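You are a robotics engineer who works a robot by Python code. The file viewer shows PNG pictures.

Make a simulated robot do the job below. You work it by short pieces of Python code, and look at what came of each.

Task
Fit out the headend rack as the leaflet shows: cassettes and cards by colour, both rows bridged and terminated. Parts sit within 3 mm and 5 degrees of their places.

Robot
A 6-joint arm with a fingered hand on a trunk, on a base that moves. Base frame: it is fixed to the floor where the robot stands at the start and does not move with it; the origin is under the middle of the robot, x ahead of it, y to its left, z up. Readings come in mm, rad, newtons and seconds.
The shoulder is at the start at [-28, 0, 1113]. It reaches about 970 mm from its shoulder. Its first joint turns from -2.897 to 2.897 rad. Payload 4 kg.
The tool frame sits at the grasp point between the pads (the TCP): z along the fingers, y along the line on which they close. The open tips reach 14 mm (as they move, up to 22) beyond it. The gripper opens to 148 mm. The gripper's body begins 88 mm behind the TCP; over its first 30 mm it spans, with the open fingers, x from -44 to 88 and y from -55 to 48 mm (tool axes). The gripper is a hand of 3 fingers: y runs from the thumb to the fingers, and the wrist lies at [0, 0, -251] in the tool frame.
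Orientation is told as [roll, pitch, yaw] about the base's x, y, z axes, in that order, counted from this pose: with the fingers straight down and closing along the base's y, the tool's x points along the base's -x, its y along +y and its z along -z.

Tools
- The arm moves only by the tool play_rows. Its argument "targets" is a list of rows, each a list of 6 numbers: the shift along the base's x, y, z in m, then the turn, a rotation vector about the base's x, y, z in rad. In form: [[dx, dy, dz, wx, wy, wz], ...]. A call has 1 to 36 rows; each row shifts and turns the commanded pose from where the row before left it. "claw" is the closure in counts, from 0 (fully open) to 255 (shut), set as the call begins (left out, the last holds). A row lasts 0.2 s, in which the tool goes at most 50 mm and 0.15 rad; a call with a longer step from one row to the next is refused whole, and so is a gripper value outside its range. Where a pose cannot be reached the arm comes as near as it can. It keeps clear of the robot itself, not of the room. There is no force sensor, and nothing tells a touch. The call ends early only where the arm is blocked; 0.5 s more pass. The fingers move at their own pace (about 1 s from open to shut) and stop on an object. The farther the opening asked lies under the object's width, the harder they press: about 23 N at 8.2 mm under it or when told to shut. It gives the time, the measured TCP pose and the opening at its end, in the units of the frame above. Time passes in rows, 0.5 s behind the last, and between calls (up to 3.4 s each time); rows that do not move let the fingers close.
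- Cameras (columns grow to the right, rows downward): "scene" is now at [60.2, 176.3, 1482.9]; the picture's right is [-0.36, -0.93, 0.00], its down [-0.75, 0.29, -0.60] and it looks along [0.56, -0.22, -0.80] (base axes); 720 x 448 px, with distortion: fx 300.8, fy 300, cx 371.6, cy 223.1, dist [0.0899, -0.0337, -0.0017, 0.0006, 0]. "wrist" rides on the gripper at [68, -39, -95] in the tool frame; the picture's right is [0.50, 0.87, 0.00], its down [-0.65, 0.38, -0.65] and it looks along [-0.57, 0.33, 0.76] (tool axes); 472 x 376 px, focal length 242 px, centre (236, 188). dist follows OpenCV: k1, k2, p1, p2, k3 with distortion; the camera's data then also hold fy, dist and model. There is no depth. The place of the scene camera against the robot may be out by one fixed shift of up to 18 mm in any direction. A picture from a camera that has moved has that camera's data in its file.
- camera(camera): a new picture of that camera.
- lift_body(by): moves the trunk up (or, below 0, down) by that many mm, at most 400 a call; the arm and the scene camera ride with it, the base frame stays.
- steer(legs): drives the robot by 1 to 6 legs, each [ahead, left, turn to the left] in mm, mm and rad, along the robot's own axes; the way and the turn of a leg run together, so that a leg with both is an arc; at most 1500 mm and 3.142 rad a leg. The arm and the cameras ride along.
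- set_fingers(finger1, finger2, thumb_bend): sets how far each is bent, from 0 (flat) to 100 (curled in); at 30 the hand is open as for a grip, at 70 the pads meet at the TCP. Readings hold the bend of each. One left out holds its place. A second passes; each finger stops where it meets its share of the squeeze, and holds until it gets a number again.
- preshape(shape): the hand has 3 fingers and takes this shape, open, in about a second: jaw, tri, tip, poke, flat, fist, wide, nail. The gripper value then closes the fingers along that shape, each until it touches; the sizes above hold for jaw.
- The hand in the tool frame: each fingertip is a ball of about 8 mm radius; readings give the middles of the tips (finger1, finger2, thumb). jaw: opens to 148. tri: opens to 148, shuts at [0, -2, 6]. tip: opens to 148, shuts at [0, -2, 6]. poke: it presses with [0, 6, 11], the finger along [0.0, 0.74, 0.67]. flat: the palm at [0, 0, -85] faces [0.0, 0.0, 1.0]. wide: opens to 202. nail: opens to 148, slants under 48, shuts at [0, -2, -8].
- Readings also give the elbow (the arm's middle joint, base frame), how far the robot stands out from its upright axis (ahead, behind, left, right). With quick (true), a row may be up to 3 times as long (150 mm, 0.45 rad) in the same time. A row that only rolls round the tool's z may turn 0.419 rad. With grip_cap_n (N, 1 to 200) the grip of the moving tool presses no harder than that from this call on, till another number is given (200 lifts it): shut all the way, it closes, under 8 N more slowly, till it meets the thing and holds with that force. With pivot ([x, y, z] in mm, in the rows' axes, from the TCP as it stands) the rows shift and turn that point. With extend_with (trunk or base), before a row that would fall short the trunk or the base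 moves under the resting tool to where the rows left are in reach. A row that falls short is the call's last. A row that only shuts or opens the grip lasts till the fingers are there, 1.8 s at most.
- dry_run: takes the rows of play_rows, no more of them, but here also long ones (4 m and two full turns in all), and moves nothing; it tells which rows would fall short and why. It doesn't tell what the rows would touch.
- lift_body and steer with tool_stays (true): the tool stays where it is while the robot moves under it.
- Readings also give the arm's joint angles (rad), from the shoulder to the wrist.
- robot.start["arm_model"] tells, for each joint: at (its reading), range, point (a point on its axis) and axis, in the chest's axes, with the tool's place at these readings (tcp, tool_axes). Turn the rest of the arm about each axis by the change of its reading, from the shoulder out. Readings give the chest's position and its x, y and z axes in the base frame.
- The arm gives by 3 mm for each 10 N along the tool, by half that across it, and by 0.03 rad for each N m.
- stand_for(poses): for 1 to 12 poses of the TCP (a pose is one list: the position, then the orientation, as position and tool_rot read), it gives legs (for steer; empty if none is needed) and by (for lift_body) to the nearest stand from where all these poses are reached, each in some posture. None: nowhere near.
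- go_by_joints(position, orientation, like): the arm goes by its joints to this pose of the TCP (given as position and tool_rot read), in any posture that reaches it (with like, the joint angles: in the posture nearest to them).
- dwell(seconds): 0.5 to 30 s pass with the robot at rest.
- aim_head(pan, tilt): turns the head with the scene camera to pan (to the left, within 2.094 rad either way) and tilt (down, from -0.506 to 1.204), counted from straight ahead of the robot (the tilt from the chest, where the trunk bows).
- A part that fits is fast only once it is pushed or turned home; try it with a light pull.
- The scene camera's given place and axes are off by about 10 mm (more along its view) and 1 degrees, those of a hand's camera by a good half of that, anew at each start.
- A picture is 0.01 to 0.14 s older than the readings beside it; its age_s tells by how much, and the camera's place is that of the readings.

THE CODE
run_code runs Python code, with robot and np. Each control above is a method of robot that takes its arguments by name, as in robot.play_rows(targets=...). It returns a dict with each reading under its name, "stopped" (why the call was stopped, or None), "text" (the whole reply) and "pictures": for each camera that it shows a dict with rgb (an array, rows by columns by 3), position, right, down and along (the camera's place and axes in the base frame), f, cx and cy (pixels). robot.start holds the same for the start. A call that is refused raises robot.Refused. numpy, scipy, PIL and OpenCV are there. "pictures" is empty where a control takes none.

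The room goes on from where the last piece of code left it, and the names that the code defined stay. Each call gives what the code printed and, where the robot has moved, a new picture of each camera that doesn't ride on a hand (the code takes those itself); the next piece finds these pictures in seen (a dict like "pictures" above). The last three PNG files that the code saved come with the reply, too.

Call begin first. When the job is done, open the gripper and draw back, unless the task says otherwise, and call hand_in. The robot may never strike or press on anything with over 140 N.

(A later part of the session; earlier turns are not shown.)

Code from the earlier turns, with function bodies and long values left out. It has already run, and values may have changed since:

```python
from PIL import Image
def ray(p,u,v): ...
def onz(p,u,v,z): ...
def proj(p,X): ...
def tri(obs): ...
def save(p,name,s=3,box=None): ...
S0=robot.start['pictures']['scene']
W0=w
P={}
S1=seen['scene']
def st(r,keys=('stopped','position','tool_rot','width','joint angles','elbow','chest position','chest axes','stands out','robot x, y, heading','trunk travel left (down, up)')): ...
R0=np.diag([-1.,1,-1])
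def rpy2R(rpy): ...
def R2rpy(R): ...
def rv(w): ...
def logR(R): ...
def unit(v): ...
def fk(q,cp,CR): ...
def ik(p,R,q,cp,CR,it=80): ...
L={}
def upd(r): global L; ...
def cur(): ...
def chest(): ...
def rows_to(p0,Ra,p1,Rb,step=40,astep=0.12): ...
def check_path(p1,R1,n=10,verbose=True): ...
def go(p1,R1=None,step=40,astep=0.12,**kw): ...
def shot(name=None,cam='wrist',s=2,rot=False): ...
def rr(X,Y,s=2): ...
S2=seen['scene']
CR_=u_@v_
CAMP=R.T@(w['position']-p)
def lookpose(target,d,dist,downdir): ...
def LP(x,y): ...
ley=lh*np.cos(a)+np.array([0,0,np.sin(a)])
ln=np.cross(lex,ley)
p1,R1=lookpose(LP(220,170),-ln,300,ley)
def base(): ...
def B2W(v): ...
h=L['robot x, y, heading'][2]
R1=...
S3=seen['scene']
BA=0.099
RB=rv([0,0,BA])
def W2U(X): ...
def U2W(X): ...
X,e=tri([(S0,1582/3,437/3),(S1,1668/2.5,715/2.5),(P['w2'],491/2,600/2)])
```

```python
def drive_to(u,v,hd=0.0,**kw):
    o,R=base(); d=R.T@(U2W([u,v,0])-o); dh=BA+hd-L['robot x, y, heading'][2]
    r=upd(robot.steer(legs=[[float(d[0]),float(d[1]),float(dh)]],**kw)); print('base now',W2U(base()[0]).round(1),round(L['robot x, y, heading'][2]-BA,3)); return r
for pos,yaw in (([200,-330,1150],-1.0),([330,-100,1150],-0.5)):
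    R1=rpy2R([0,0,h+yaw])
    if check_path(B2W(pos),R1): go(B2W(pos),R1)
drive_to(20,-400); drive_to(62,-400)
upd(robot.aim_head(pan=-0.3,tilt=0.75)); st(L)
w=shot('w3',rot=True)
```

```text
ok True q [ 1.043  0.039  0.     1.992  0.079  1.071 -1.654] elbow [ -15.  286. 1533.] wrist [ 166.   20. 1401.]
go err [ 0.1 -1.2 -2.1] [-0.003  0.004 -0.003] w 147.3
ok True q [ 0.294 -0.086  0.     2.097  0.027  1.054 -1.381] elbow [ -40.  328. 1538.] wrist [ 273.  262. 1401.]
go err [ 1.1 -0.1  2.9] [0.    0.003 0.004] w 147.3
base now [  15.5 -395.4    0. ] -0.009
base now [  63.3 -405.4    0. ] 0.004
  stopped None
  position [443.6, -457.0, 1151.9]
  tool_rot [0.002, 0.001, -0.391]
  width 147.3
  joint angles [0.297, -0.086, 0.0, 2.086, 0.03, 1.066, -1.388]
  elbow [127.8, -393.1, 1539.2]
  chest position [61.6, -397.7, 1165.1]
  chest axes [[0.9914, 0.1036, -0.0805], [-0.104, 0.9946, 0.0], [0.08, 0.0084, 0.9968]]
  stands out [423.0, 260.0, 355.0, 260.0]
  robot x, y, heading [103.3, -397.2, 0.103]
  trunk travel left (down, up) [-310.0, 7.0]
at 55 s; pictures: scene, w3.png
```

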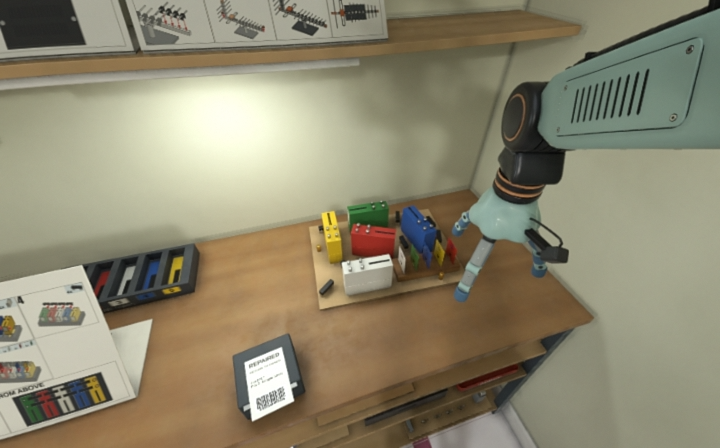

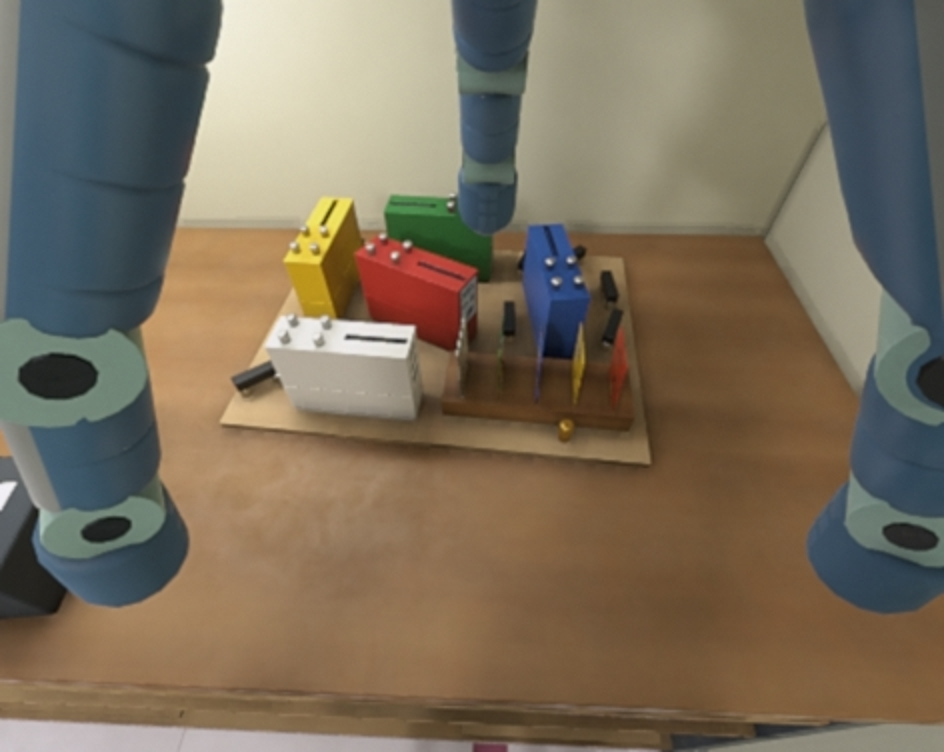

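```python
def swing_twist(Ra,Rb):
    za,zb=Ra[:,2],Rb[:,2]; ax=np.cross(za,zb); s=np.linalg.norm(ax)
    sw=ax/s*np.arctan2(s,za@zb) if s>1e-9 else np.zeros(3)
    M=(rv(sw)@Ra).T@Rb; return sw,np.arctan2(M[1,0],M[0,0])
def plan(p1,R1,step=40,astep=0.12,start=None,verbose=True):
    if start is None: p0,Ra=cur(); qs=np.array(L['joint angles'])
    else: p0,Ra,qs=start
    p1=np.array(p1,float); sw,tw=swing_twist(Ra,R1)
    for t in sorted([tw,tw-2*np.pi,tw+2*np.pi],key=abs)[:2]:
        n=int(max(1,np.ceil(np.linalg.norm(p1-p0)/step),np.ceil(np.hypot(np.linalg.norm(sw),t)/astep)))
        q=qs.copy(); poses=[(p0,Ra)]; ok=True; arm=[]
        for s in np.linspace(0,1,n+1)[1:]:
            pp=p0+(p1-p0)*s; RR=rv(sw*s)@Ra@rv([0,0,t*s]); poses.append((pp,RR))
            qn,e=ik(pp,RR,q,*chest())
            if e>1.5 or np.abs(qn-q).max()>0.6: ok=False; break
            q=qn; arm.append(fk(q,*chest())[2])
        if ok:
            # clearance of elbow, forearm and wrist from the shelf (u>755, z>1355)
            cl=1e9
            for pts in arm:
                for s in np.linspace(0,1,6):
                    X=W2U(pts[2]+(pts[4]-pts[2])*s)
                    cl=min(cl,np.hypot(max(0,755-X[0]),max(0,1355-X[2])))
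            if verbose: print('plan q',q.round(2),'wrist',W2U(arm[-1][4]).round(),'shelf cl',round(cl))
            return poses,q,cl
    if verbose: print('NO PLAN',q.round(2),round(e,1))
    return None
def play(poses,**kw):
    rows=[[float(x) for x in np.r_[(b[0]-a[0])/1000,logR(b[1]@a[1].T)]] for a,b in zip(poses[:-1],poses[1:])]
    for i in range(0,len(rows),36):
        r=upd(robot.play_rows(targets=rows[i:i+36],**kw))
        if r.get('stopped'): break
    return r
def go(p1,R1=None,step=40,astep=0.12,quiet=False,mincl=75,**kw):
    if R1 is None: R1=cur()[1]
    pl=plan(p1,R1,step,astep,verbose=not quiet)
    if pl is None: raise RuntimeError('no plan')
    if pl[2]<mincl: raise RuntimeError('shelf too near %g'%pl[2])
    r=play(pl[0],**kw); p,R=cur()
    if not quiet: print(' go err(u)',W2U(p-np.array(p1)).round(1),logR(R@R1.T).round(3),'w',L['width'])
    return r
def look(u,v,z,dist,tilt=0.0,az=0.0,side=0.0):
    # camera looks at bench point; tilt>0 leans the view forward; az turns about z
    Rz=RB@rv([0,0,az])
    d=Rz@rv([side,0,0])@np.array([np.sin(tilt),0,-np.cos(tilt)]); dn=Rz@np.array([-1,0,0.])
    return lookpose(U2W([u,v,z]),d,dist,dn)
go(U2W([480,-420,1080]),rpy2R([0,0,BA-2.0]))
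go(*look(750,-440,825,360)); shot('t0',s=3)
go(*look(750,-330,825,330)); shot('t1',s=3)
go(*look(750,-560,825,330)); shot('t2',s=3)
```

```text
plan q [0.05 0.18 0.   1.98 0.01 0.9  0.38] wrist [ 480. -420. 1331.] shelf cl 276
 go err(u) [-2.   1.3  1.4] [ 0.005 -0.001 -0.006] w 147.3
plan q [0.08 0.54 0.   1.64 0.31 0.17 1.74] wrist [ 589. -441. 1254.] shelf cl 194
 go err(u) [ 0.6  1.6 -0.9] [0.    0.007 0.008] w 147.3
plan q [-0.13  0.59  0.    1.65 -0.71  0.15  2.89] wrist [ 589. -331. 1224.] shelf cl 199
 go err(u) [ 0.4 -2.8  1.3] [-0.002 -0.    -0.004] w 147.3
plan q [0.3  0.64 0.   1.57 0.91 0.26 0.99] wrist [ 589. -561. 1223.] shelf cl 211
 go err(u) [-0.6  0.3 -0.2] [-0.001 -0.001 -0.003] w 147.3
at 66 s; pictures: scene, t0.png, t1.png, t2.png
```

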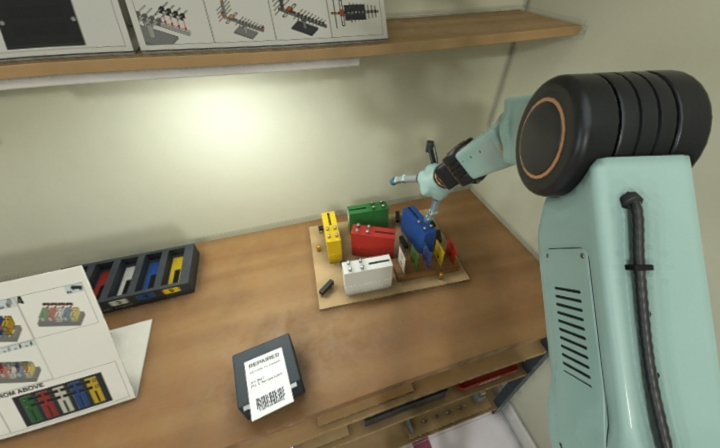

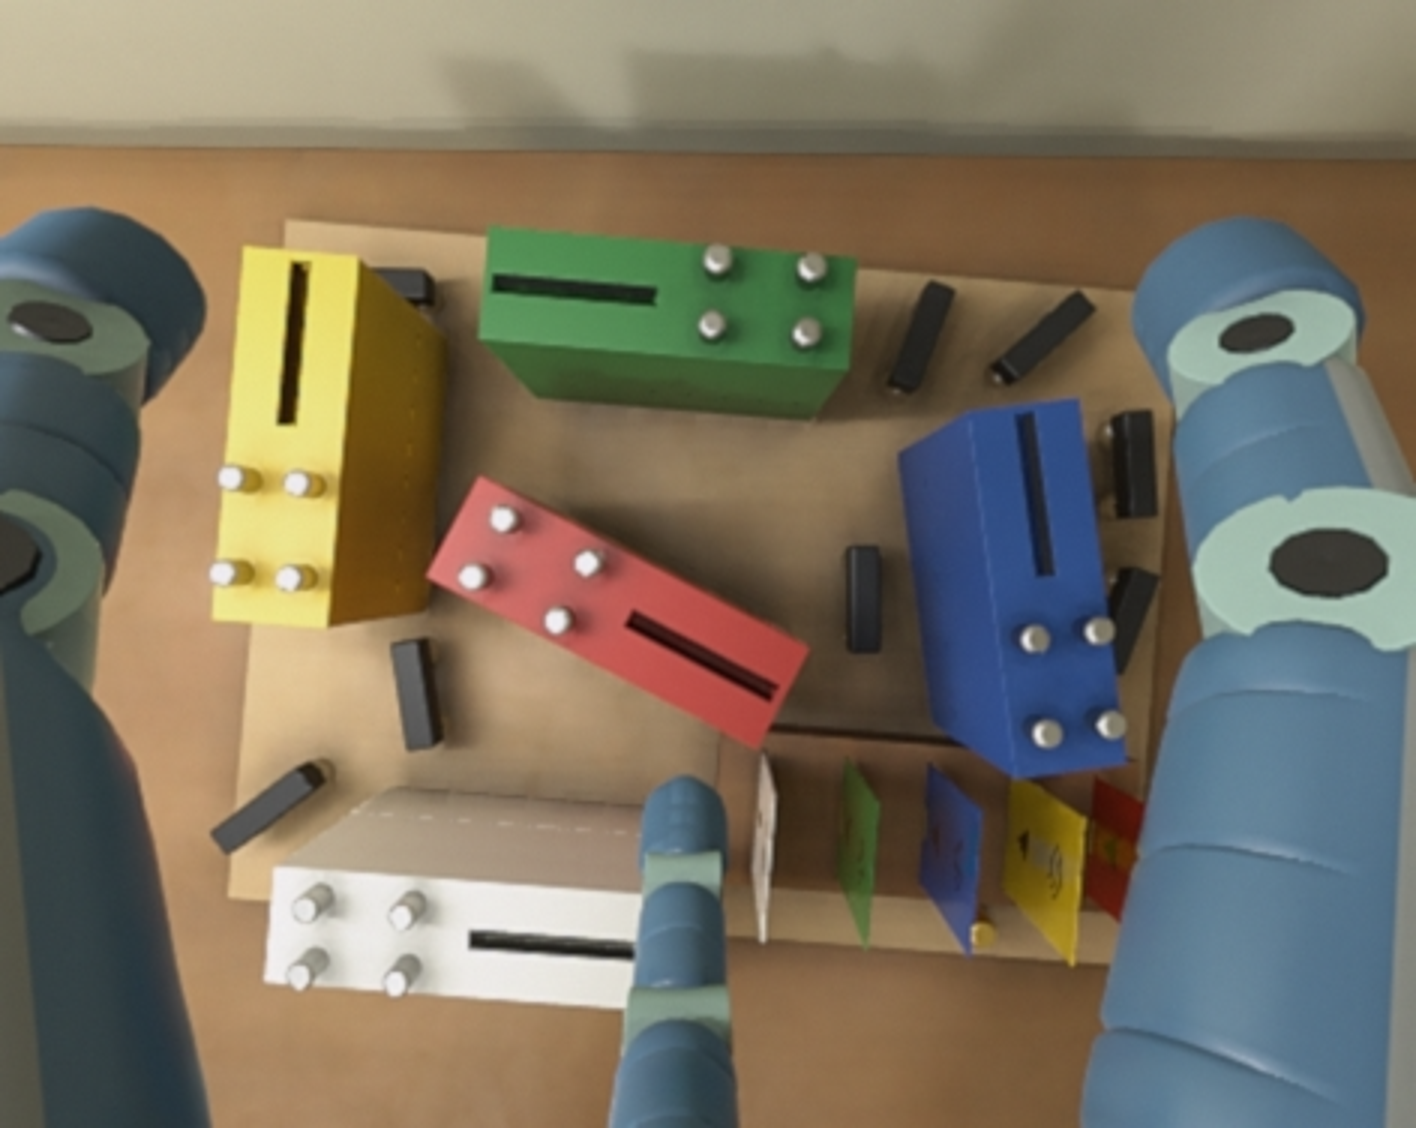

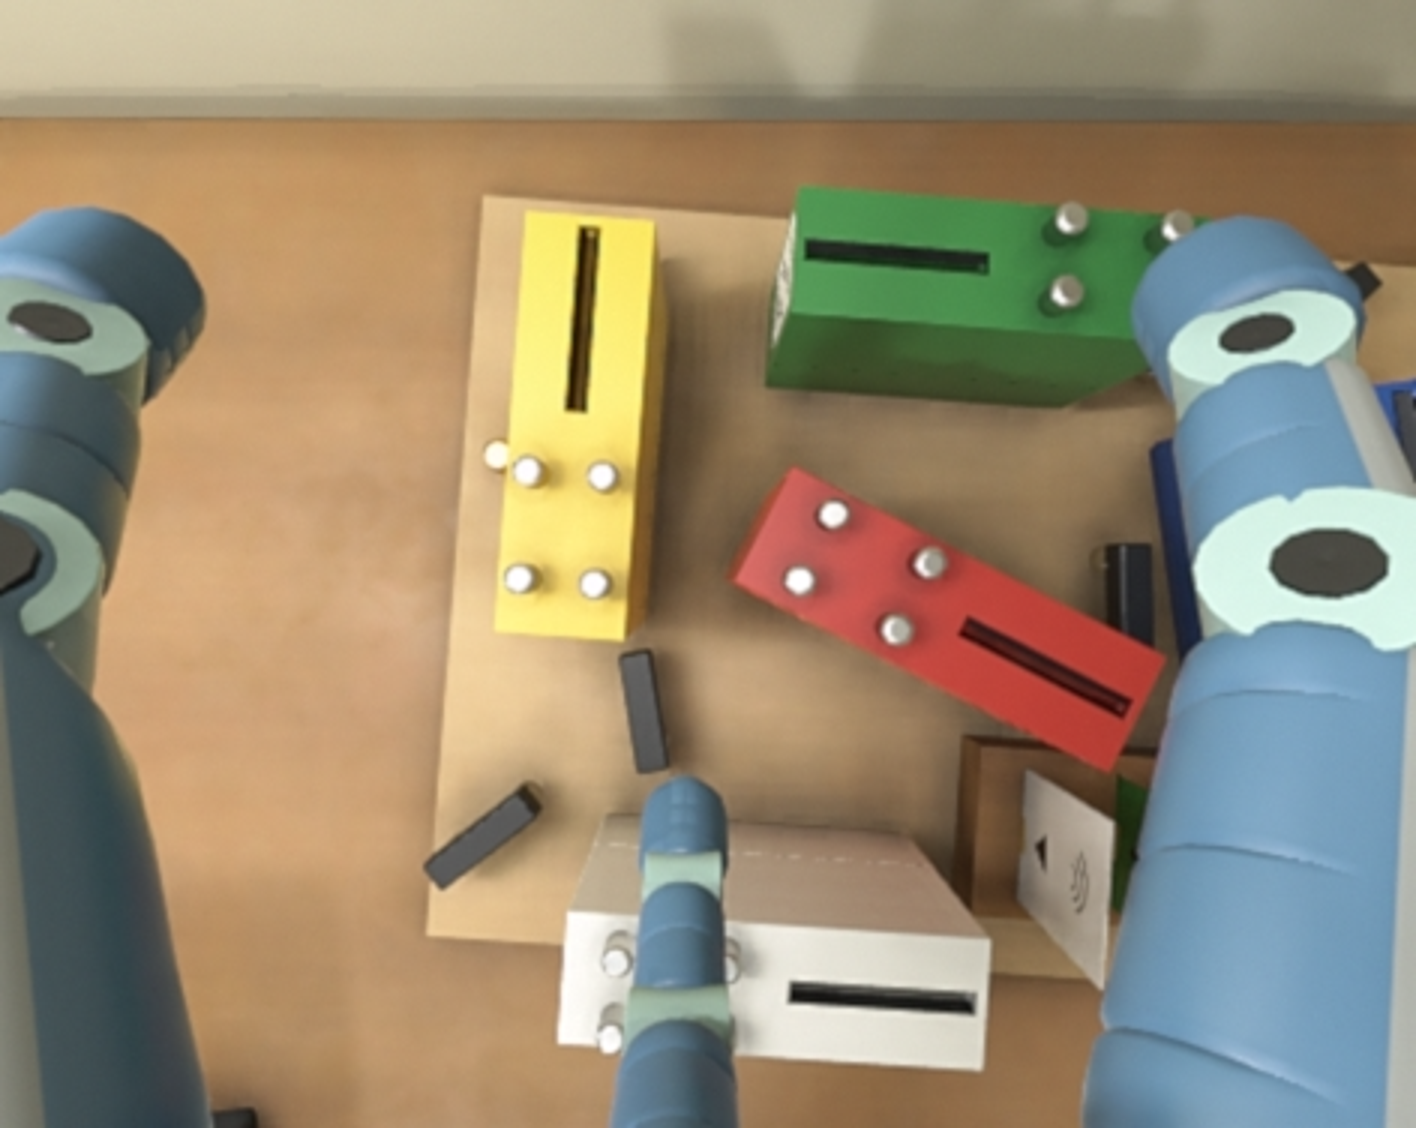

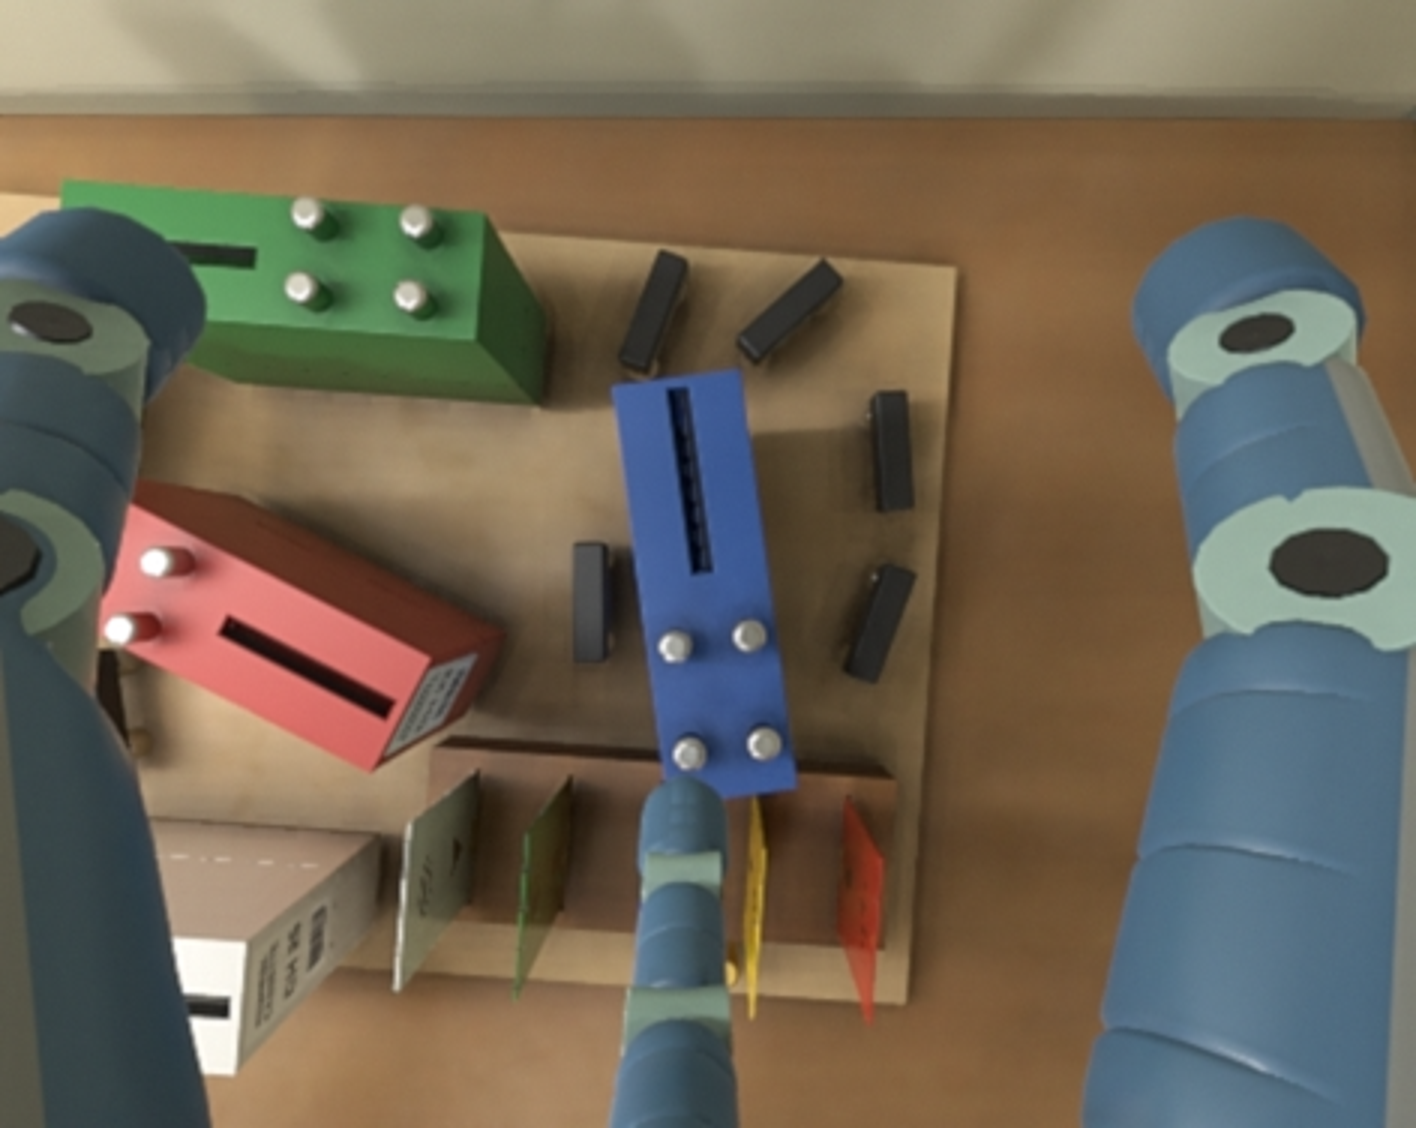

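```python
def T(*obs,s=3):
    X,e=tri([(P[n],x/s-0.5,y/s-0.5) for n,x,y in obs]); print(W2U(X).round(1),np.array(e).tolist()); return W2U(X)
print('yellow')
T(('t0',244,247),('t1',526,211));T(('t0',358,256),('t1',655,220));T(('t0',329,626),('t1',626,639));T(('t0',213,618),('t1',496,630))
T(('t0',234,478),('t1',527,470));T(('t0',289,578),('t1',594,584))
print('red')
T(('t0',481,476),('t1',794,468));T(('t0',809,648),('t1',1166,658),('t2',430,657));T(('t0',757,748),('t1',1110,771),('t2',372,771))
print('green')
T(('t0',490,227),('t1',800,187),('t2',63,181));T(('t0',851,369),('t2',475,339))
print('blue');T(('t0',969,414),('t2',612,384));T(('t0',1126,763),('t2',795,788))
print('white');T(('t0',275,868),('t1',567,911));T(('t1',982,1070),('t2',234,1074))
print('tray');T(('t0',287,220),('t1',484,196));T(('t0',229,897),('t1',427,935))
for n,a in dict(t3=(720,-440,900,300,0.0,1.0),t4=(720,-440,900,300,0.0,-1.2),t5=(760,-440,900,300,0.4,0.0)).items():
    go(*look(*a)); shot(n,s=2)
```

```text
yellow
[ 859.2 -279.   934.2] [[0.1, 0.2], [-0.1, -0.3]]
[ 856.4 -318.4  934. ] [[0.0, 0.2], [-0.0, -0.2]]
[ 728.3 -309.2  935.1] [[-0.0, 0.1], [0.0, -0.1]]
[ 731.1 -270.1  936.7] [[-0.0, -0.1], [-0.0, 0.1]]
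[ 778.6 -281.2  942.7] [[-0.0, -0.1], [0.0, 0.1]]
[ 745.2 -301.1  945.1] [[-0.0, 0.0], [-0.0, 0.0]]
red
[ 780.6 -360.8  932.6] [[0.0, 0.2], [-0.0, -0.2]]
[ 722.2 -475.1  933.2] [[-0.4, -0.7], [0.3, -0.8], [0.2, 1.7]]
[ 687.5 -457.3  933.7] [[-0.3, -0.9], [0.1, -0.6], [0.0, 1.7]]
green
[ 868.2 -363.3  932.8] [[-0.4, -0.7], [0.3, -1.5], [1.0, 2.4]]
[ 819.5 -489.5  934.7] [[0.2, -1.2], [-0.0, 1.4]]
blue
[ 805.1 -530.9  933.7] [[0.3, -1.9], [-0.1, 2.2]]
[ 682.3 -586.7  932.4] [[-0.1, -0.6], [0.1, 0.7]]
white
[ 644.9 -290.8  934.9] [[0.2, -0.5], [-0.1, 0.7]]
[ 598.  -416.4  936.3] [[-0.1, -0.7], [-0.2, 0.8]]
tray
[ 915.2 -235.5  833.9] [[0.1, 0.3], [-0.1, -0.3]]
[ 589.1 -210.5  837.7] [[0.1, -0.1], [-0.1, 0.2]]
plan q [0.3  0.69 0.   1.31 0.86 1.02 0.35] wrist [ 634. -576. 1268.] shelf cl 149
 go err(u) [1.1 2.  0.3] [ 0.004 -0.004  0.009] w 147.3
plan q [-0.18  0.72  0.    1.26 -0.82  1.1  -2.41] wrist [ 661. -290. 1269.] shelf cl 124
 go err(u) [-0.6  0.4 -1.2] [ 0.002  0.001 -0.003] w 147.3
NO PLAN [-0.02  0.43  0.    1.98 -2.36  0.34  2.89] 25.3
Traceback (most recent call last):
  File "code20", line 15, in <module>
    go(*look(*a)); shot(n,s=2)
    ~~^^^^^^^^^^^
  File "code19", line 38, in go
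    if pl is None: raise RuntimeError('no plan')
                   ^^^^^^^^^^^^^^^^^^^^^^^^^^^^^
RuntimeError: no plan
at 76 s; pictures: scene, t3.png, t4.png
```

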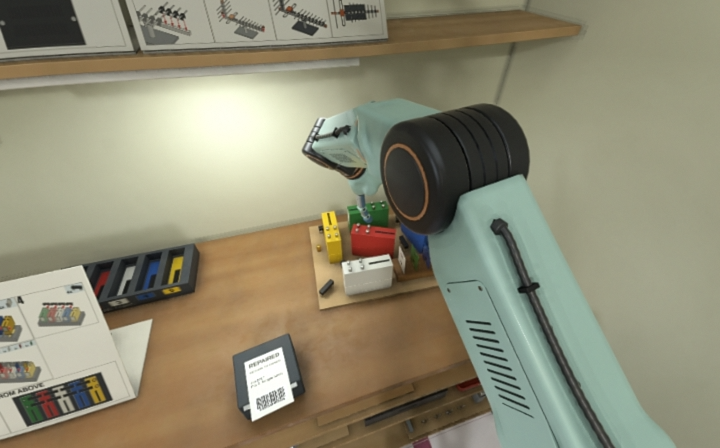

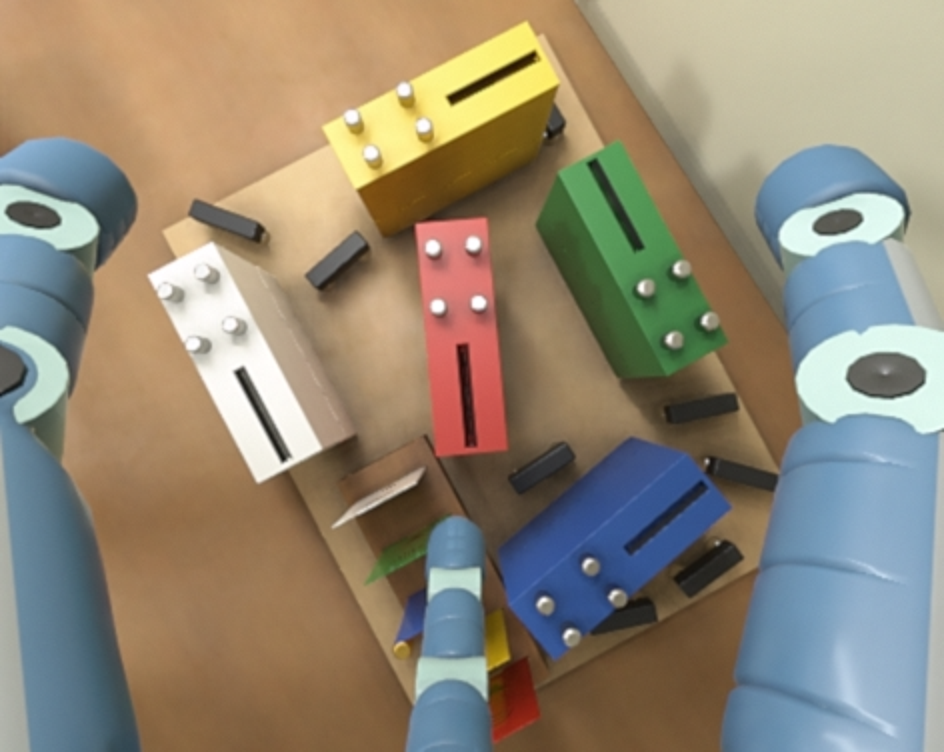

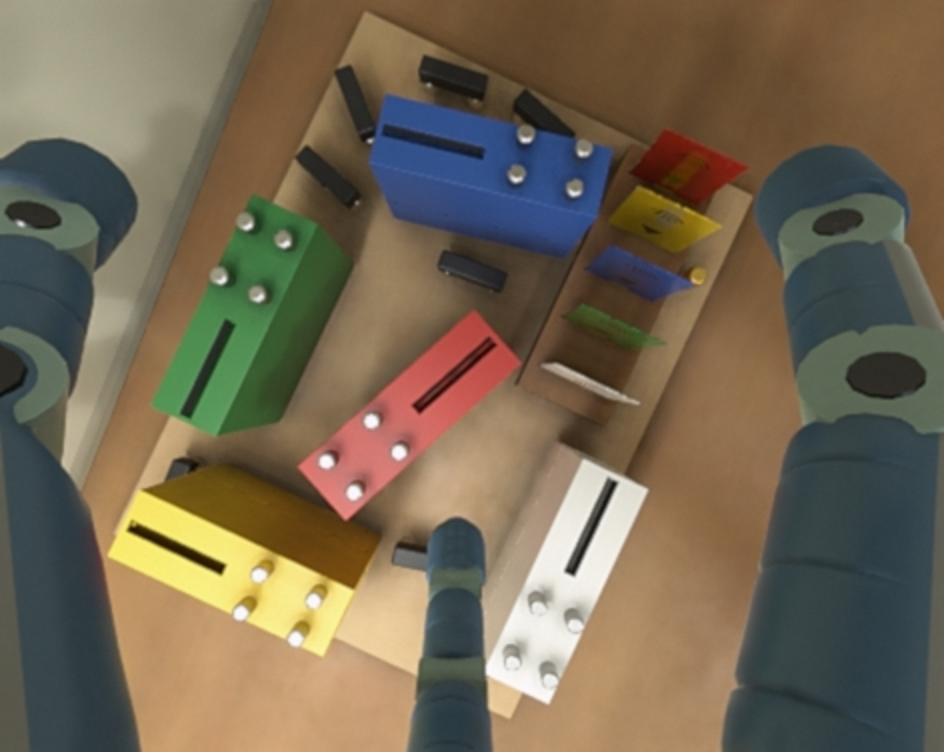

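```python
def Rdown(yaw,tilt=0.0,side=0.0):
    # yaw in bench frame; tilt leans the fingers forward (away from the robot)
    return RB@rv([side,0,0])@rv([0,-tilt,0])@rv([0,0,yaw])@R0
go(U2W([700,-300,1030]),Rdown(-1.9,0.15)); shot('t5',s=2)
go(U2W([590,-430,1010]),Rdown(-0.5,0.0)); shot('t6',s=2,rot=True)
go(U2W([690,-570,1020]),Rdown(0.8,0.1)); shot('t7',s=2,rot=True)
```

```text
plan q [-0.16  0.71  0.    1.24 -0.05  0.96  0.52] wrist [ 662. -300. 1278.] shelf cl 118
 go err(u) [ 2.  -1.9  2. ] [ 0.    -0.002 -0.006] w 147.3
plan q [ 0.06  0.53  0.    1.64  0.01  0.89 -1.13] wrist [ 590. -430. 1261.] shelf cl 124
 go err(u) [-1.4  0.4  0.6] [-0.001  0.003  0.007] w 147.3
plan q [ 0.28  0.77  0.    1.16  0.06  1.04 -2.67] wrist [ 665. -570. 1269.] shelf cl 124
 go err(u) [-0.7 -0.2  0.2] [0.004 0.001 0.002] w 147.3
at 88 s; pictures: scene, t5.png, t6.png, t7.png
```

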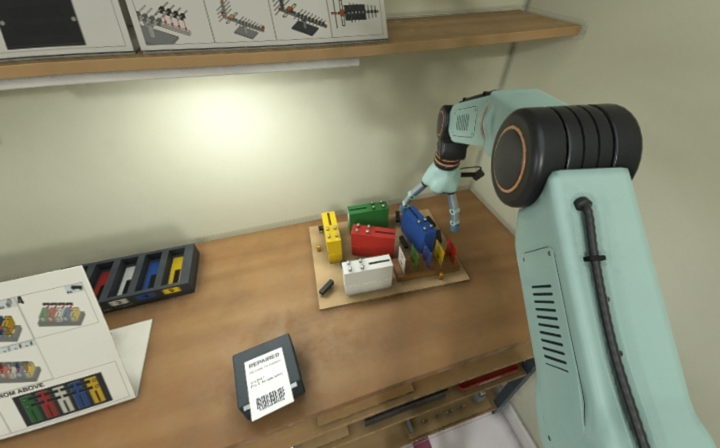

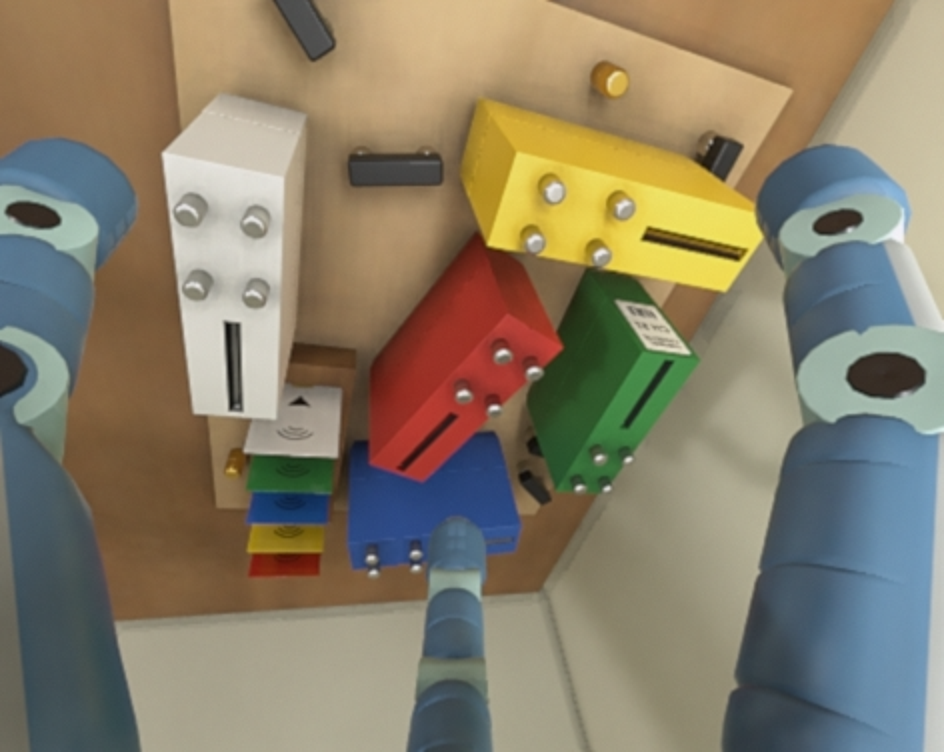

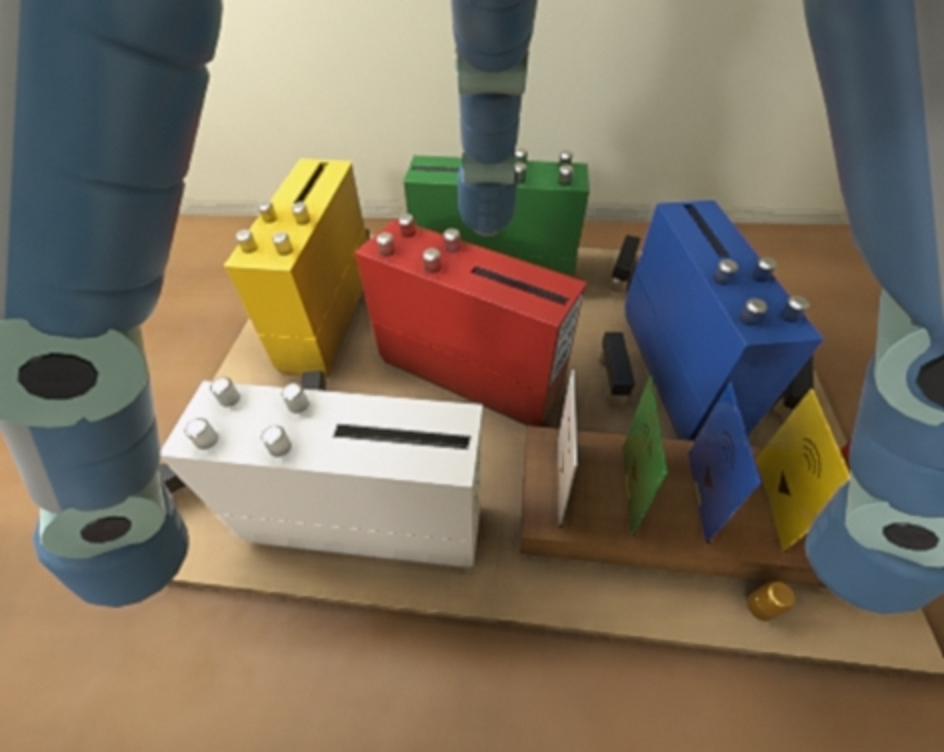

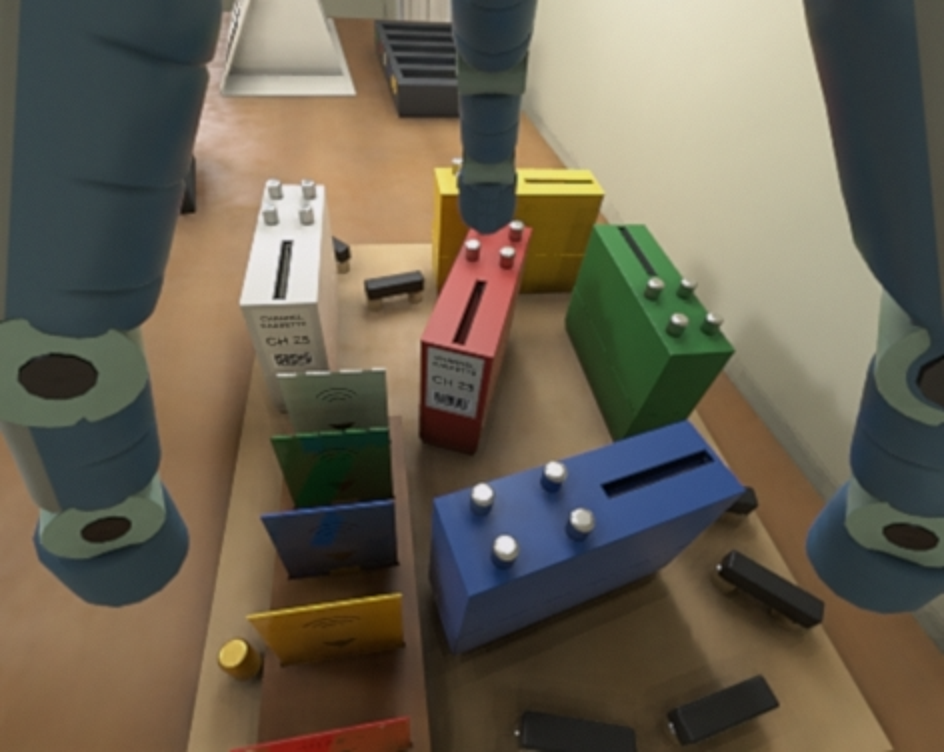

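```python
def camR(p):
    M=np.stack([p['right'],p['down'],p['along']],1); u_,_,v_=np.linalg.svd(M); return u_@v_
for n,p in P.items():
    if 'tcp' in p:
        t,R=p['tcp']; print(n,(R.T@(p['position']-t)).round(1),(logR(CR_.T@R.T@camR(p))*1000).round(1),p['f'],p['age_s'])
r=robot.camera(camera='wrist'); print(r.keys()); print(r['pictures']['wrist']['position'],P['t7']['position'])
for i in range(3):
    upd(robot.dwell(seconds=0.5)); print(L['position'],L['tool_rot'],L['joint angles'],robot.camera(camera='wrist')['pictures']['wrist']['position'])
```

```text
w1 [ 65.8 -39.6 -93.6] [ 0. -0.  0.] 242.2 0.046
lf0 [ 66.9 -38.8 -94.3] [0.1 0.4 2. ] 242.2 0.015
lf1 [ 68.2 -39.6 -94.8] [2.8 1.5 0.8] 242.2 0.039
lg0 [ 66.4 -38.8 -95.1] [2.4 1.1 0.4] 242.2 0.028
lg1 [ 68.  -38.1 -94.2] [-1.1 -0.   0.4] 242.2 0.022
lg2 [ 66.1 -38.2 -95.2] [2.3 2.3 2.1] 242.2 0.017
lh0 [ 66.2 -39.2 -95.3] [ 0.9 -0.5  0.8] 242.2 0.045
lh1 [ 67.3 -40.8 -94.6] [0.  2.5 0.7] 242.2 0.041
lh2 [ 67.9 -38.6 -94. ] [ 1.4 -0.7  2.4] 242.2 0.035
w2 [ 66.6 -39.8 -95. ] [0.5 0.2 0.4] 242.2 0.036
w3 [ 68.4 -39.3 -95.5] [2.2 1.7 0.6] 242.2 0.041
t0 [ 68.1 -38.3 -95.3] [1.4 0.3 2.9] 242.2 0.03
t1 [ 66.5 -38.1 -93.6] [ 0.9 -0.   0.5] 242.2 0.024
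t2 [ 67.7 -39.7 -93.5] [ 2.1 -0.1  1.8] 242.2 0.042
t3 [ 68.2 -38.6 -93.5] [-1.3  0.9  2.4] 242.2 0.038
t4 [ 67.6 -39.9 -94.4] [ 0.2 -0.4  1.7] 242.2 0.046
t5 [ 67.1 -39.5 -94.6] [ 1.2  0.6 -0. ] 242.2 0.015
t6 [ 67.1 -38.3 -93.4] [1.7 2.9 1.8] 242.2 0.034
t7 [ 67.3 -39.3 -94.6] [ 1.6 -1.2 -0.7] 242.2 0.021
dict_keys(['stopped', 'text', 'taken', 'pictures'])
[ 722.1 -577.7 1112.2] [ 722.1 -577.7 1112.2]
[742.2, -499.0, 1020.1] [-0.071, -0.071, 0.898] [0.278, 0.77, 0.0, 1.166, 0.059, 1.031, -2.669] [ 721.9 -577.7 1112.6]
[742.2, -499.0, 1020.1] [-0.071, -0.071, 0.898] [0.278, 0.768, 0.0, 1.166, 0.059, 1.031, -2.667] [ 721.9 -577.7 1112.5]
[742.2, -499.0, 1020.1] [-0.071, -0.071, 0.898] [0.278, 0.77, 0.0, 1.166, 0.059, 1.031, -2.667] [ 721.9 -577.7 1112.5]
at 90 s; pictures: scene
```

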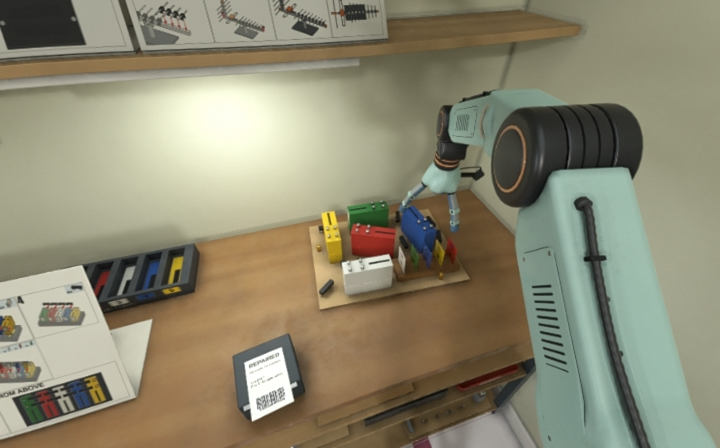

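```python
src=r'''
import numpy as np, cv2
from scipy.optimize import least_squares
from scipy.ndimage import map_coordinates, gaussian_filter
from scipy.spatial.transform import Rotation as Rot
from PIL import Image
def rv(w): return Rot.from_rotvec(np.array(w,float)).as_matrix()
def Rz(a): c,s=np.cos(a),np.sin(a); return np.array([[c,-s,0],[s,c,0],[0,0,1.]])
# primitive: (kind, centre, R, half, use)  kind: box, cyl, rect, ball ; use False = occluder only
def box(c,R,h,use=True): return ('box',np.array(c,float),R,np.array(h,float),use)
def cyl(c,R,r,h,use=True): return ('cyl',np.array(c,float),R,np.array([r,r,h],float),use)
def rect(c,R,hx,hy,use=True): return ('rect',np.array(c,float),R,np.array([hx,hy,0],float),use)
class Cam:
    def __init__(s,o,R,f,cx,cy,dist=None,fy=None): s.o,s.R,s.f,s.cx,s.cy,s.dist,s.fy=o,R,f,cx,cy,dist,fy or f
    def proj(s,X):
        c=(np.atleast_2d(X)-s.o)@s.R; x=c[:,0]/c[:,2]; y=c[:,1]/c[:,2]
        if s.dist is not None:
            k1,k2,p1,p2,k3=s.dist; r2=x*x+y*y; g=1+k1*r2+k2*r2*r2
            x,y=x*g+2*p1*x*y+p2*(r2+2*x*x),y*g+p1*(r2+2*y*y)+2*p2*x*y
        return np.stack([s.cx+s.f*x,s.cy+s.fy*y],1)
    def ray(s,u,v):
        if s.dist is not None:
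            x,y=cv2.undistortPoints(np.array([[[u,v]]],float),np.array([[s.f,0,s.cx],[0,s.fy,s.cy],[0,0,1.]]),np.array(s.dist,float))[0,0]
        else: x,y=(u-s.cx)/s.f,(v-s.cy)/s.fy
        d=s.R@np.array([x,y,1.]); return d/np.linalg.norm(d)
    def onz(s,u,v,z): d=s.ray(u,v); return s.o+d*(z-s.o[2])/d[2]
    def moved(s,d): return Cam(s.o+s.R@d[:3],s.R@rv(d[3:6]),s.f,s.cx,s.cy,s.dist,s.fy)
def samples(prim,cam,sp=2.5):
    k,c,R,h,use=prim; o=R.T@(cam.o-c); out=[]
    sc=cam.f/max(30,np.linalg.norm(o))
    def seg(a,b):
        a=np.array(a,float);b=np.array(b,float); ln=np.linalg.norm((b-a)*h)*sc
        if ln<4: return
        n=int(max(2,min(40,ln/sp))); m=min(0.3,2.0/ln)
        for t in np.linspace(m,1-m,n): out.append(np.r_[a+(b-a)*t,(b-a)*h])
    if k=='box':
        for i in range(3):
            j,l=(i+1)%3,(i+2)%3
            for sj in (-1,1):
                for sl in (-1,1):
                    fj=o[j]*sj>h[j]; fl=o[l]*sl>h[l]
                    if not(fj or fl): continue
                    if use=='top' and not ((j==2 and sj==1) or (l==2 and sl==1)): continue
                    if use=='nobot' and ((j==2 and sj==-1) or (l==2 and sl==-1)): continue
                    a=np.zeros(3);a[j]=sj;a[l]=sl;b=a.copy();a[i]=-1;b[i]=1; seg(a,b)
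    elif k=='rect':
        if o[2]>0:
            for a,b in (((-1,-1),(1,-1)),((1,-1),(1,1)),((1,1),(-1,1)),((-1,1),(-1,-1))): seg((*a,0),(*b,0))
    elif k=='cyl':
        d=np.hypot(o[0],o[1]); a0=np.arctan2(o[1],o[0]); n=int(max(10,min(40,2*np.pi*h[0]*sc/sp)))
        da=np.arccos(min(1,h[0]/max(d,1e-6))) if d>h[0] else 0
        for sz in (-1,1):
            if use in('top','nobot') and sz<0: continue
            cap=o[2]*sz>h[2]
            for a in np.linspace(-np.pi,np.pi,n,endpoint=False):
                side=abs(a)<da
                if (cap and not side) or (side and not cap) or (cap and side and use!='sil'): out.append(np.array([np.cos(a+a0),np.sin(a+a0),sz,-np.sin(a+a0),np.cos(a+a0),0]))
        if da>0 and use!='top':
            for s_ in (-1,1): a=a0+s_*da; seg((np.cos(a),np.sin(a),-1),(np.cos(a),np.sin(a),1))
    return np.array(out).reshape(-1,6)
def occluded(X,cam,prims,skip,grow=0.0):
    occ=np.zeros(len(X),bool); D=X-cam.o; ln=np.linalg.norm(D,axis=1); tmax=1-1.5/ln
    for i,(k,c,R,h,use) in enumerate(prims):
        if i==skip or k=='rect': continue
        o=R.T@(cam.o-c); d=D@R; d=np.where(np.abs(d)<1e-9,1e-9,d)
        t1=(-h-grow-o)/d; t2=(h+grow-o)/d
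        if k=='box': tn=np.minimum(t1,t2).max(1); tf=np.maximum(t1,t2).min(1)
        else:
            a=d[:,0]**2+d[:,1]**2; b=d[:,0]*o[0]+d[:,1]*o[1]; cc=o[0]**2+o[1]**2-(h[0]+grow)**2; di=b*b-a*cc; sq=np.sqrt(np.maximum(di,0))
            tn=np.maximum((-b-sq)/a,np.minimum(t1,t2)[:,2]); tf=np.where(di>0,np.minimum((-b+sq)/a,np.maximum(t1,t2)[:,2]),-1)
        occ|=(tn<tf)&(tn<tmax)&(tf>0)
    return occ
def visible(prims,cam,shape,mask=None,sp=2.5):
    res=[]
    for i,pr in enumerate(prims):
        if pr[4] is False: continue
        S=samples(pr,cam,sp)
        if not len(S): continue
        X=pr[1]+(S[:,:3]*pr[3])@pr[2].T; Tn=S[:,3:]@pr[2].T; Tn/=np.linalg.norm(Tn,axis=1)[:,None]
        uv=cam.proj(X); t=cam.proj(X+0.1*Tn)-uv; t/=np.linalg.norm(t,axis=1)[:,None]+1e-12
        ok=((X-cam.o)@cam.R[:,2]>10)&(uv[:,0]>3)&(uv[:,1]>3)&(uv[:,0]<shape[1]-4)&(uv[:,1]<shape[0]-4)&~occluded(X,cam,prims,i)
        if mask is not None:
            ij=np.clip(np.round(uv),0,[shape[1]-1,shape[0]-1]).astype(int); ok&=~mask[ij[:,1],ij[:,0]]
        if ok.any(): res.append((i,S[ok,:3],uv[ok],np.stack([-t[ok,1],t[ok,0]],1)))
    return res
def prep(rgb): return gaussian_filter(rgb.astype(np.float32),(0.5,0.5,0))
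def search(img,uv,nr,rad,thr=4.0):
    s=np.arange(-rad-1,rad+1.01,0.25); tn=np.stack([nr[:,1],-nr[:,0]],1); prof=0
    for off in (-1,0,1):
        Q=uv[:,None,:]+s[None,:,None]*nr[:,None,:]+off*tn[:,None,:]
        prof=prof+np.stack([map_coordinates(img[...,c],[Q[...,1],Q[...,0]],order=1,mode='nearest') for c in range(3)],-1)/3
    g=np.linalg.norm(prof[:,4:]-prof[:,:-4],axis=-1); ss=s[2:-2]
    g=gaussian_filter(g,(0,1.0))
    pk=np.zeros_like(g,bool); pk[:,1:-1]=(g[:,1:-1]>=g[:,2:])&(g[:,1:-1]>g[:,:-2])
    sc=np.where(pk,np.sqrt(g)*np.exp(-0.5*(ss/(rad*0.8))**2),0); j=np.clip(sc.argmax(1),1,g.shape[1]-2); I=np.arange(len(j))
    a,b,c=g[I,j-1],g[I,j],g[I,j+1]; dd=np.clip(0.5*(a-c)/np.minimum(a-2*b+c,-1e-6),-1,1)
    return ss[j]+0.25*dd,(b>thr)&(sc[I,j]>0),b
def fit(x0,free,modelf,views,camf,rads=(6,4,3,2,1.5),prior=None,verbose=True,sp=2.5,thr=4.0):
    """x0: dict name->array ; modelf(x,view)->prims ; camf(x,view)->Cam ; view: dict with img, mask"""
    x={k:np.array(v,float).copy() for k,v in x0.items()}
    idx=[(k,i) for k,ii in free.items() for i in (range(x[k].size) if ii is None else ii)]
    def put(v):
        y={k:a.copy() for k,a in x.items()}
        for (k,i),t in zip(idx,v): y[k][i]=t
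        return y
    for rad in rads:
        obs=[]
        for vw in views:
            cam=camf(x,vw); pr=modelf(x,vw); o=[]
            for i,S,uv,nr in visible(pr,cam,vw['img'].shape,vw.get('mask'),sp):
                d,ok,g=search(vw['img'],uv,nr,rad,thr)
                if ok.any(): o.append((i,S[ok],(uv+d[:,None]*nr)[ok],nr[ok],np.minimum(1,np.sqrt(g[ok]/20))))
            obs.append(o)
        fs=max(0.35,rad/4)
        def raw(y):
            r=[]
            for vw,o in zip(views,obs):
                if not o: continue
                cam=camf(y,vw); pr=modelf(y,vw)
                X=np.concatenate([pr[i][1]+(S*pr[i][3])@pr[i][2].T for i,S,*_ in o])
                r.append(((cam.proj(X)-np.concatenate([a[2] for a in o]))*np.concatenate([a[3] for a in o])).sum(1)*np.concatenate([a[4] for a in o]))
            return np.concatenate(r)
        def res(v):
            y=put(v); r=raw(y); r=np.sign(r)*fs*np.sqrt(np.log1p((r/fs)**2))
            return np.r_[r,prior(y)] if prior else r
        so=least_squares(res,[x[k][i] for k,i in idx],x_scale='jac',max_nfev=12,diff_step=None); x=put(so.x)
    r=raw(x); info=dict(n=len(r),med=float(np.median(np.abs(r))),inl=float((np.abs(r)<0.6).mean()))
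    try: info['sd']=np.sqrt(np.diag(np.linalg.inv(so.jac.T@so.jac)))*0.6
    except Exception: pass
    if verbose: print('fit n %d med %.2f inl %.2f'%(info['n'],info['med'],info['inl']))
    return x,info
def overlay(rgb,prims,cam,name=None,s=3,crop=None,rot=False,mask=None,marks=(),gamma=1.0):
    if gamma!=1: rgb=(255*(rgb/255.)**gamma).astype(np.uint8)
    im=cv2.resize(rgb,None,fx=s,fy=s,interpolation=cv2.INTER_CUBIC)
    for i,S,uv,nr in visible(prims,cam,rgb.shape,mask,2.0):
        for a in uv: cv2.circle(im,(int(round((a[0]+.5)*s-.5)),int(round((a[1]+.5)*s-.5))),1,(255,0,255),-1)
    for X in marks:
        a=cam.proj(X)[0]; cv2.drawMarker(im,(int((a[0]+.5)*s),int((a[1]+.5)*s)),(0,255,255),cv2.MARKER_CROSS,12,1)
    if crop: im=im[int(crop[1]*s):int(crop[3]*s),int(crop[0]*s):int(crop[2]*s)]
    if rot: im=im[::-1,::-1]
    if name: Image.fromarray(np.ascontiguousarray(im)).save(name)
    return im
'''
open('ef.py','w').write(src); exec(src)
names=['t0','t1','t2','t3','t4','t5','t6','t7']
# hand mask from the colour of the fingers common to all views
def bluish(rgb):
    r=rgb.astype(float); return (r[...,2]>r[...,0]*1.15)
m=np.mean([bluish(P[n]['rgb']) for n in names+['w1','w2','w3']],0)>0.6
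m=cv2.morphologyEx(m.astype(np.uint8),cv2.MORPH_CLOSE,np.ones((45,45),np.uint8)); MOPEN=cv2.dilate(m,np.ones((9,9),np.uint8))>0
MOPEN[160:,:25]=True; MOPEN[100:,445:]=True
def rawcam(p,mode='cam'):
    if mode=='cam': return Cam(W2U(p['position']),RB.T@camR(p),p['f'],p['cx']-0.5,p['cy']-0.5,p.get('dist'),p.get('fy'))
    t,R=p['tcp']; return Cam(W2U(t+R@CAMP),RB.T@R@CR_,p['f'],p['cx']-0.5,p['cy']-0.5)
CAMP=np.mean([p['tcp'][1].T@(p['position']-p['tcp'][0]) for p in P.values() if 'tcp' in p],0)
CR_=CR_@rv(np.mean([logR(CR_.T@p['tcp'][1].T@camR(p)) for p in P.values() if 'tcp' in p],0))
def view(n,mask=None,mode='cam'):
    p=P[n]; return dict(n=n,img=prep(p['rgb']),mask=mask,cam=rawcam(p,mode),p=p)
# cassette frame: origin top centre, x from the label end to the post end
def cassette(c,R,d,posts=True,use=True):
    Lh,Wh,H,px1,px2,py,pr,ph,s0,s1,sw=d
    o=[box(c+R@[0,0,-H/2],R,[Lh,Wh,H/2],use)]
    o.append(rect(c+R@[(s0+s1)/2,0,0],R,(s1-s0)/2,sw,bool(use)))
    for x_ in (px1,px2):
        for y_ in (-py,py): o.append(cyl(c+R@[x_,y_,ph/2],R,pr,ph/2,'sil' if (posts and use) else False))
    return o
COL=['green','red','white','blue','yellow']
X0=dict(he=np.zeros(6),d=[64,20,100,15,47,11,4.7,10,-60,-4,3],z=[934.],
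 yellow=[793.7,-294,np.pi+0.02],red=[734,-409,np.arctan2(114.3,58.4)],green=[844,-426.5,-np.pi/2-0.07],blue=[743.7,-558.8,np.pi+0.13],white=[621.5,-353.6,np.pi/2-0.05])
def mtray(x,vw=None):
    return [p for c in COL for p in cassette(np.array([x[c][0],x[c][1],x['z'][0]]),Rz(x[c][2]),x['d'],posts=False)]
V=[view(n,MOPEN) for n in names]
camf=lambda x,vw: vw['cam'].moved(x['he'])
X1,inf=fit(X0,dict(he=None,z=None,d=[0,1,2,8,9,10],**{c:None for c in COL}),mtray,V,camf,rads=(8,6,4,3,2,1.5),sp=5)
print(X1)
for n in (0,5,7): overlay(V[n]['p']['rgb'],mtray(X1),camf(X1,V[n]),'o%d.png'%n,mask=MOPEN)
```

```text
fit n 4090 med 0.32 inl 0.75
{'he': array([ 2.868, -2.021,  4.502,  0.012,  0.012, -0.01 ]), 'd': array([ 64.629,  19.907,  90.989,  15.   ,  47.   ,  11.   ,   4.7  ,  10.   , -61.604,  -4.265,   3.273]), 'z': array([928.509]), 'yellow': array([ 797.247, -299.331,    3.077]), 'red': array([ 738.5  , -415.109,    1.106]), 'green': array([ 848.588, -431.122,   -1.637]), 'blue': array([ 749.366, -565.137,    3.284]), 'white': array([ 625.16 , -361.503,    1.503])}
at 90 s; pictures: o0.png, o5.png, o7.png
```

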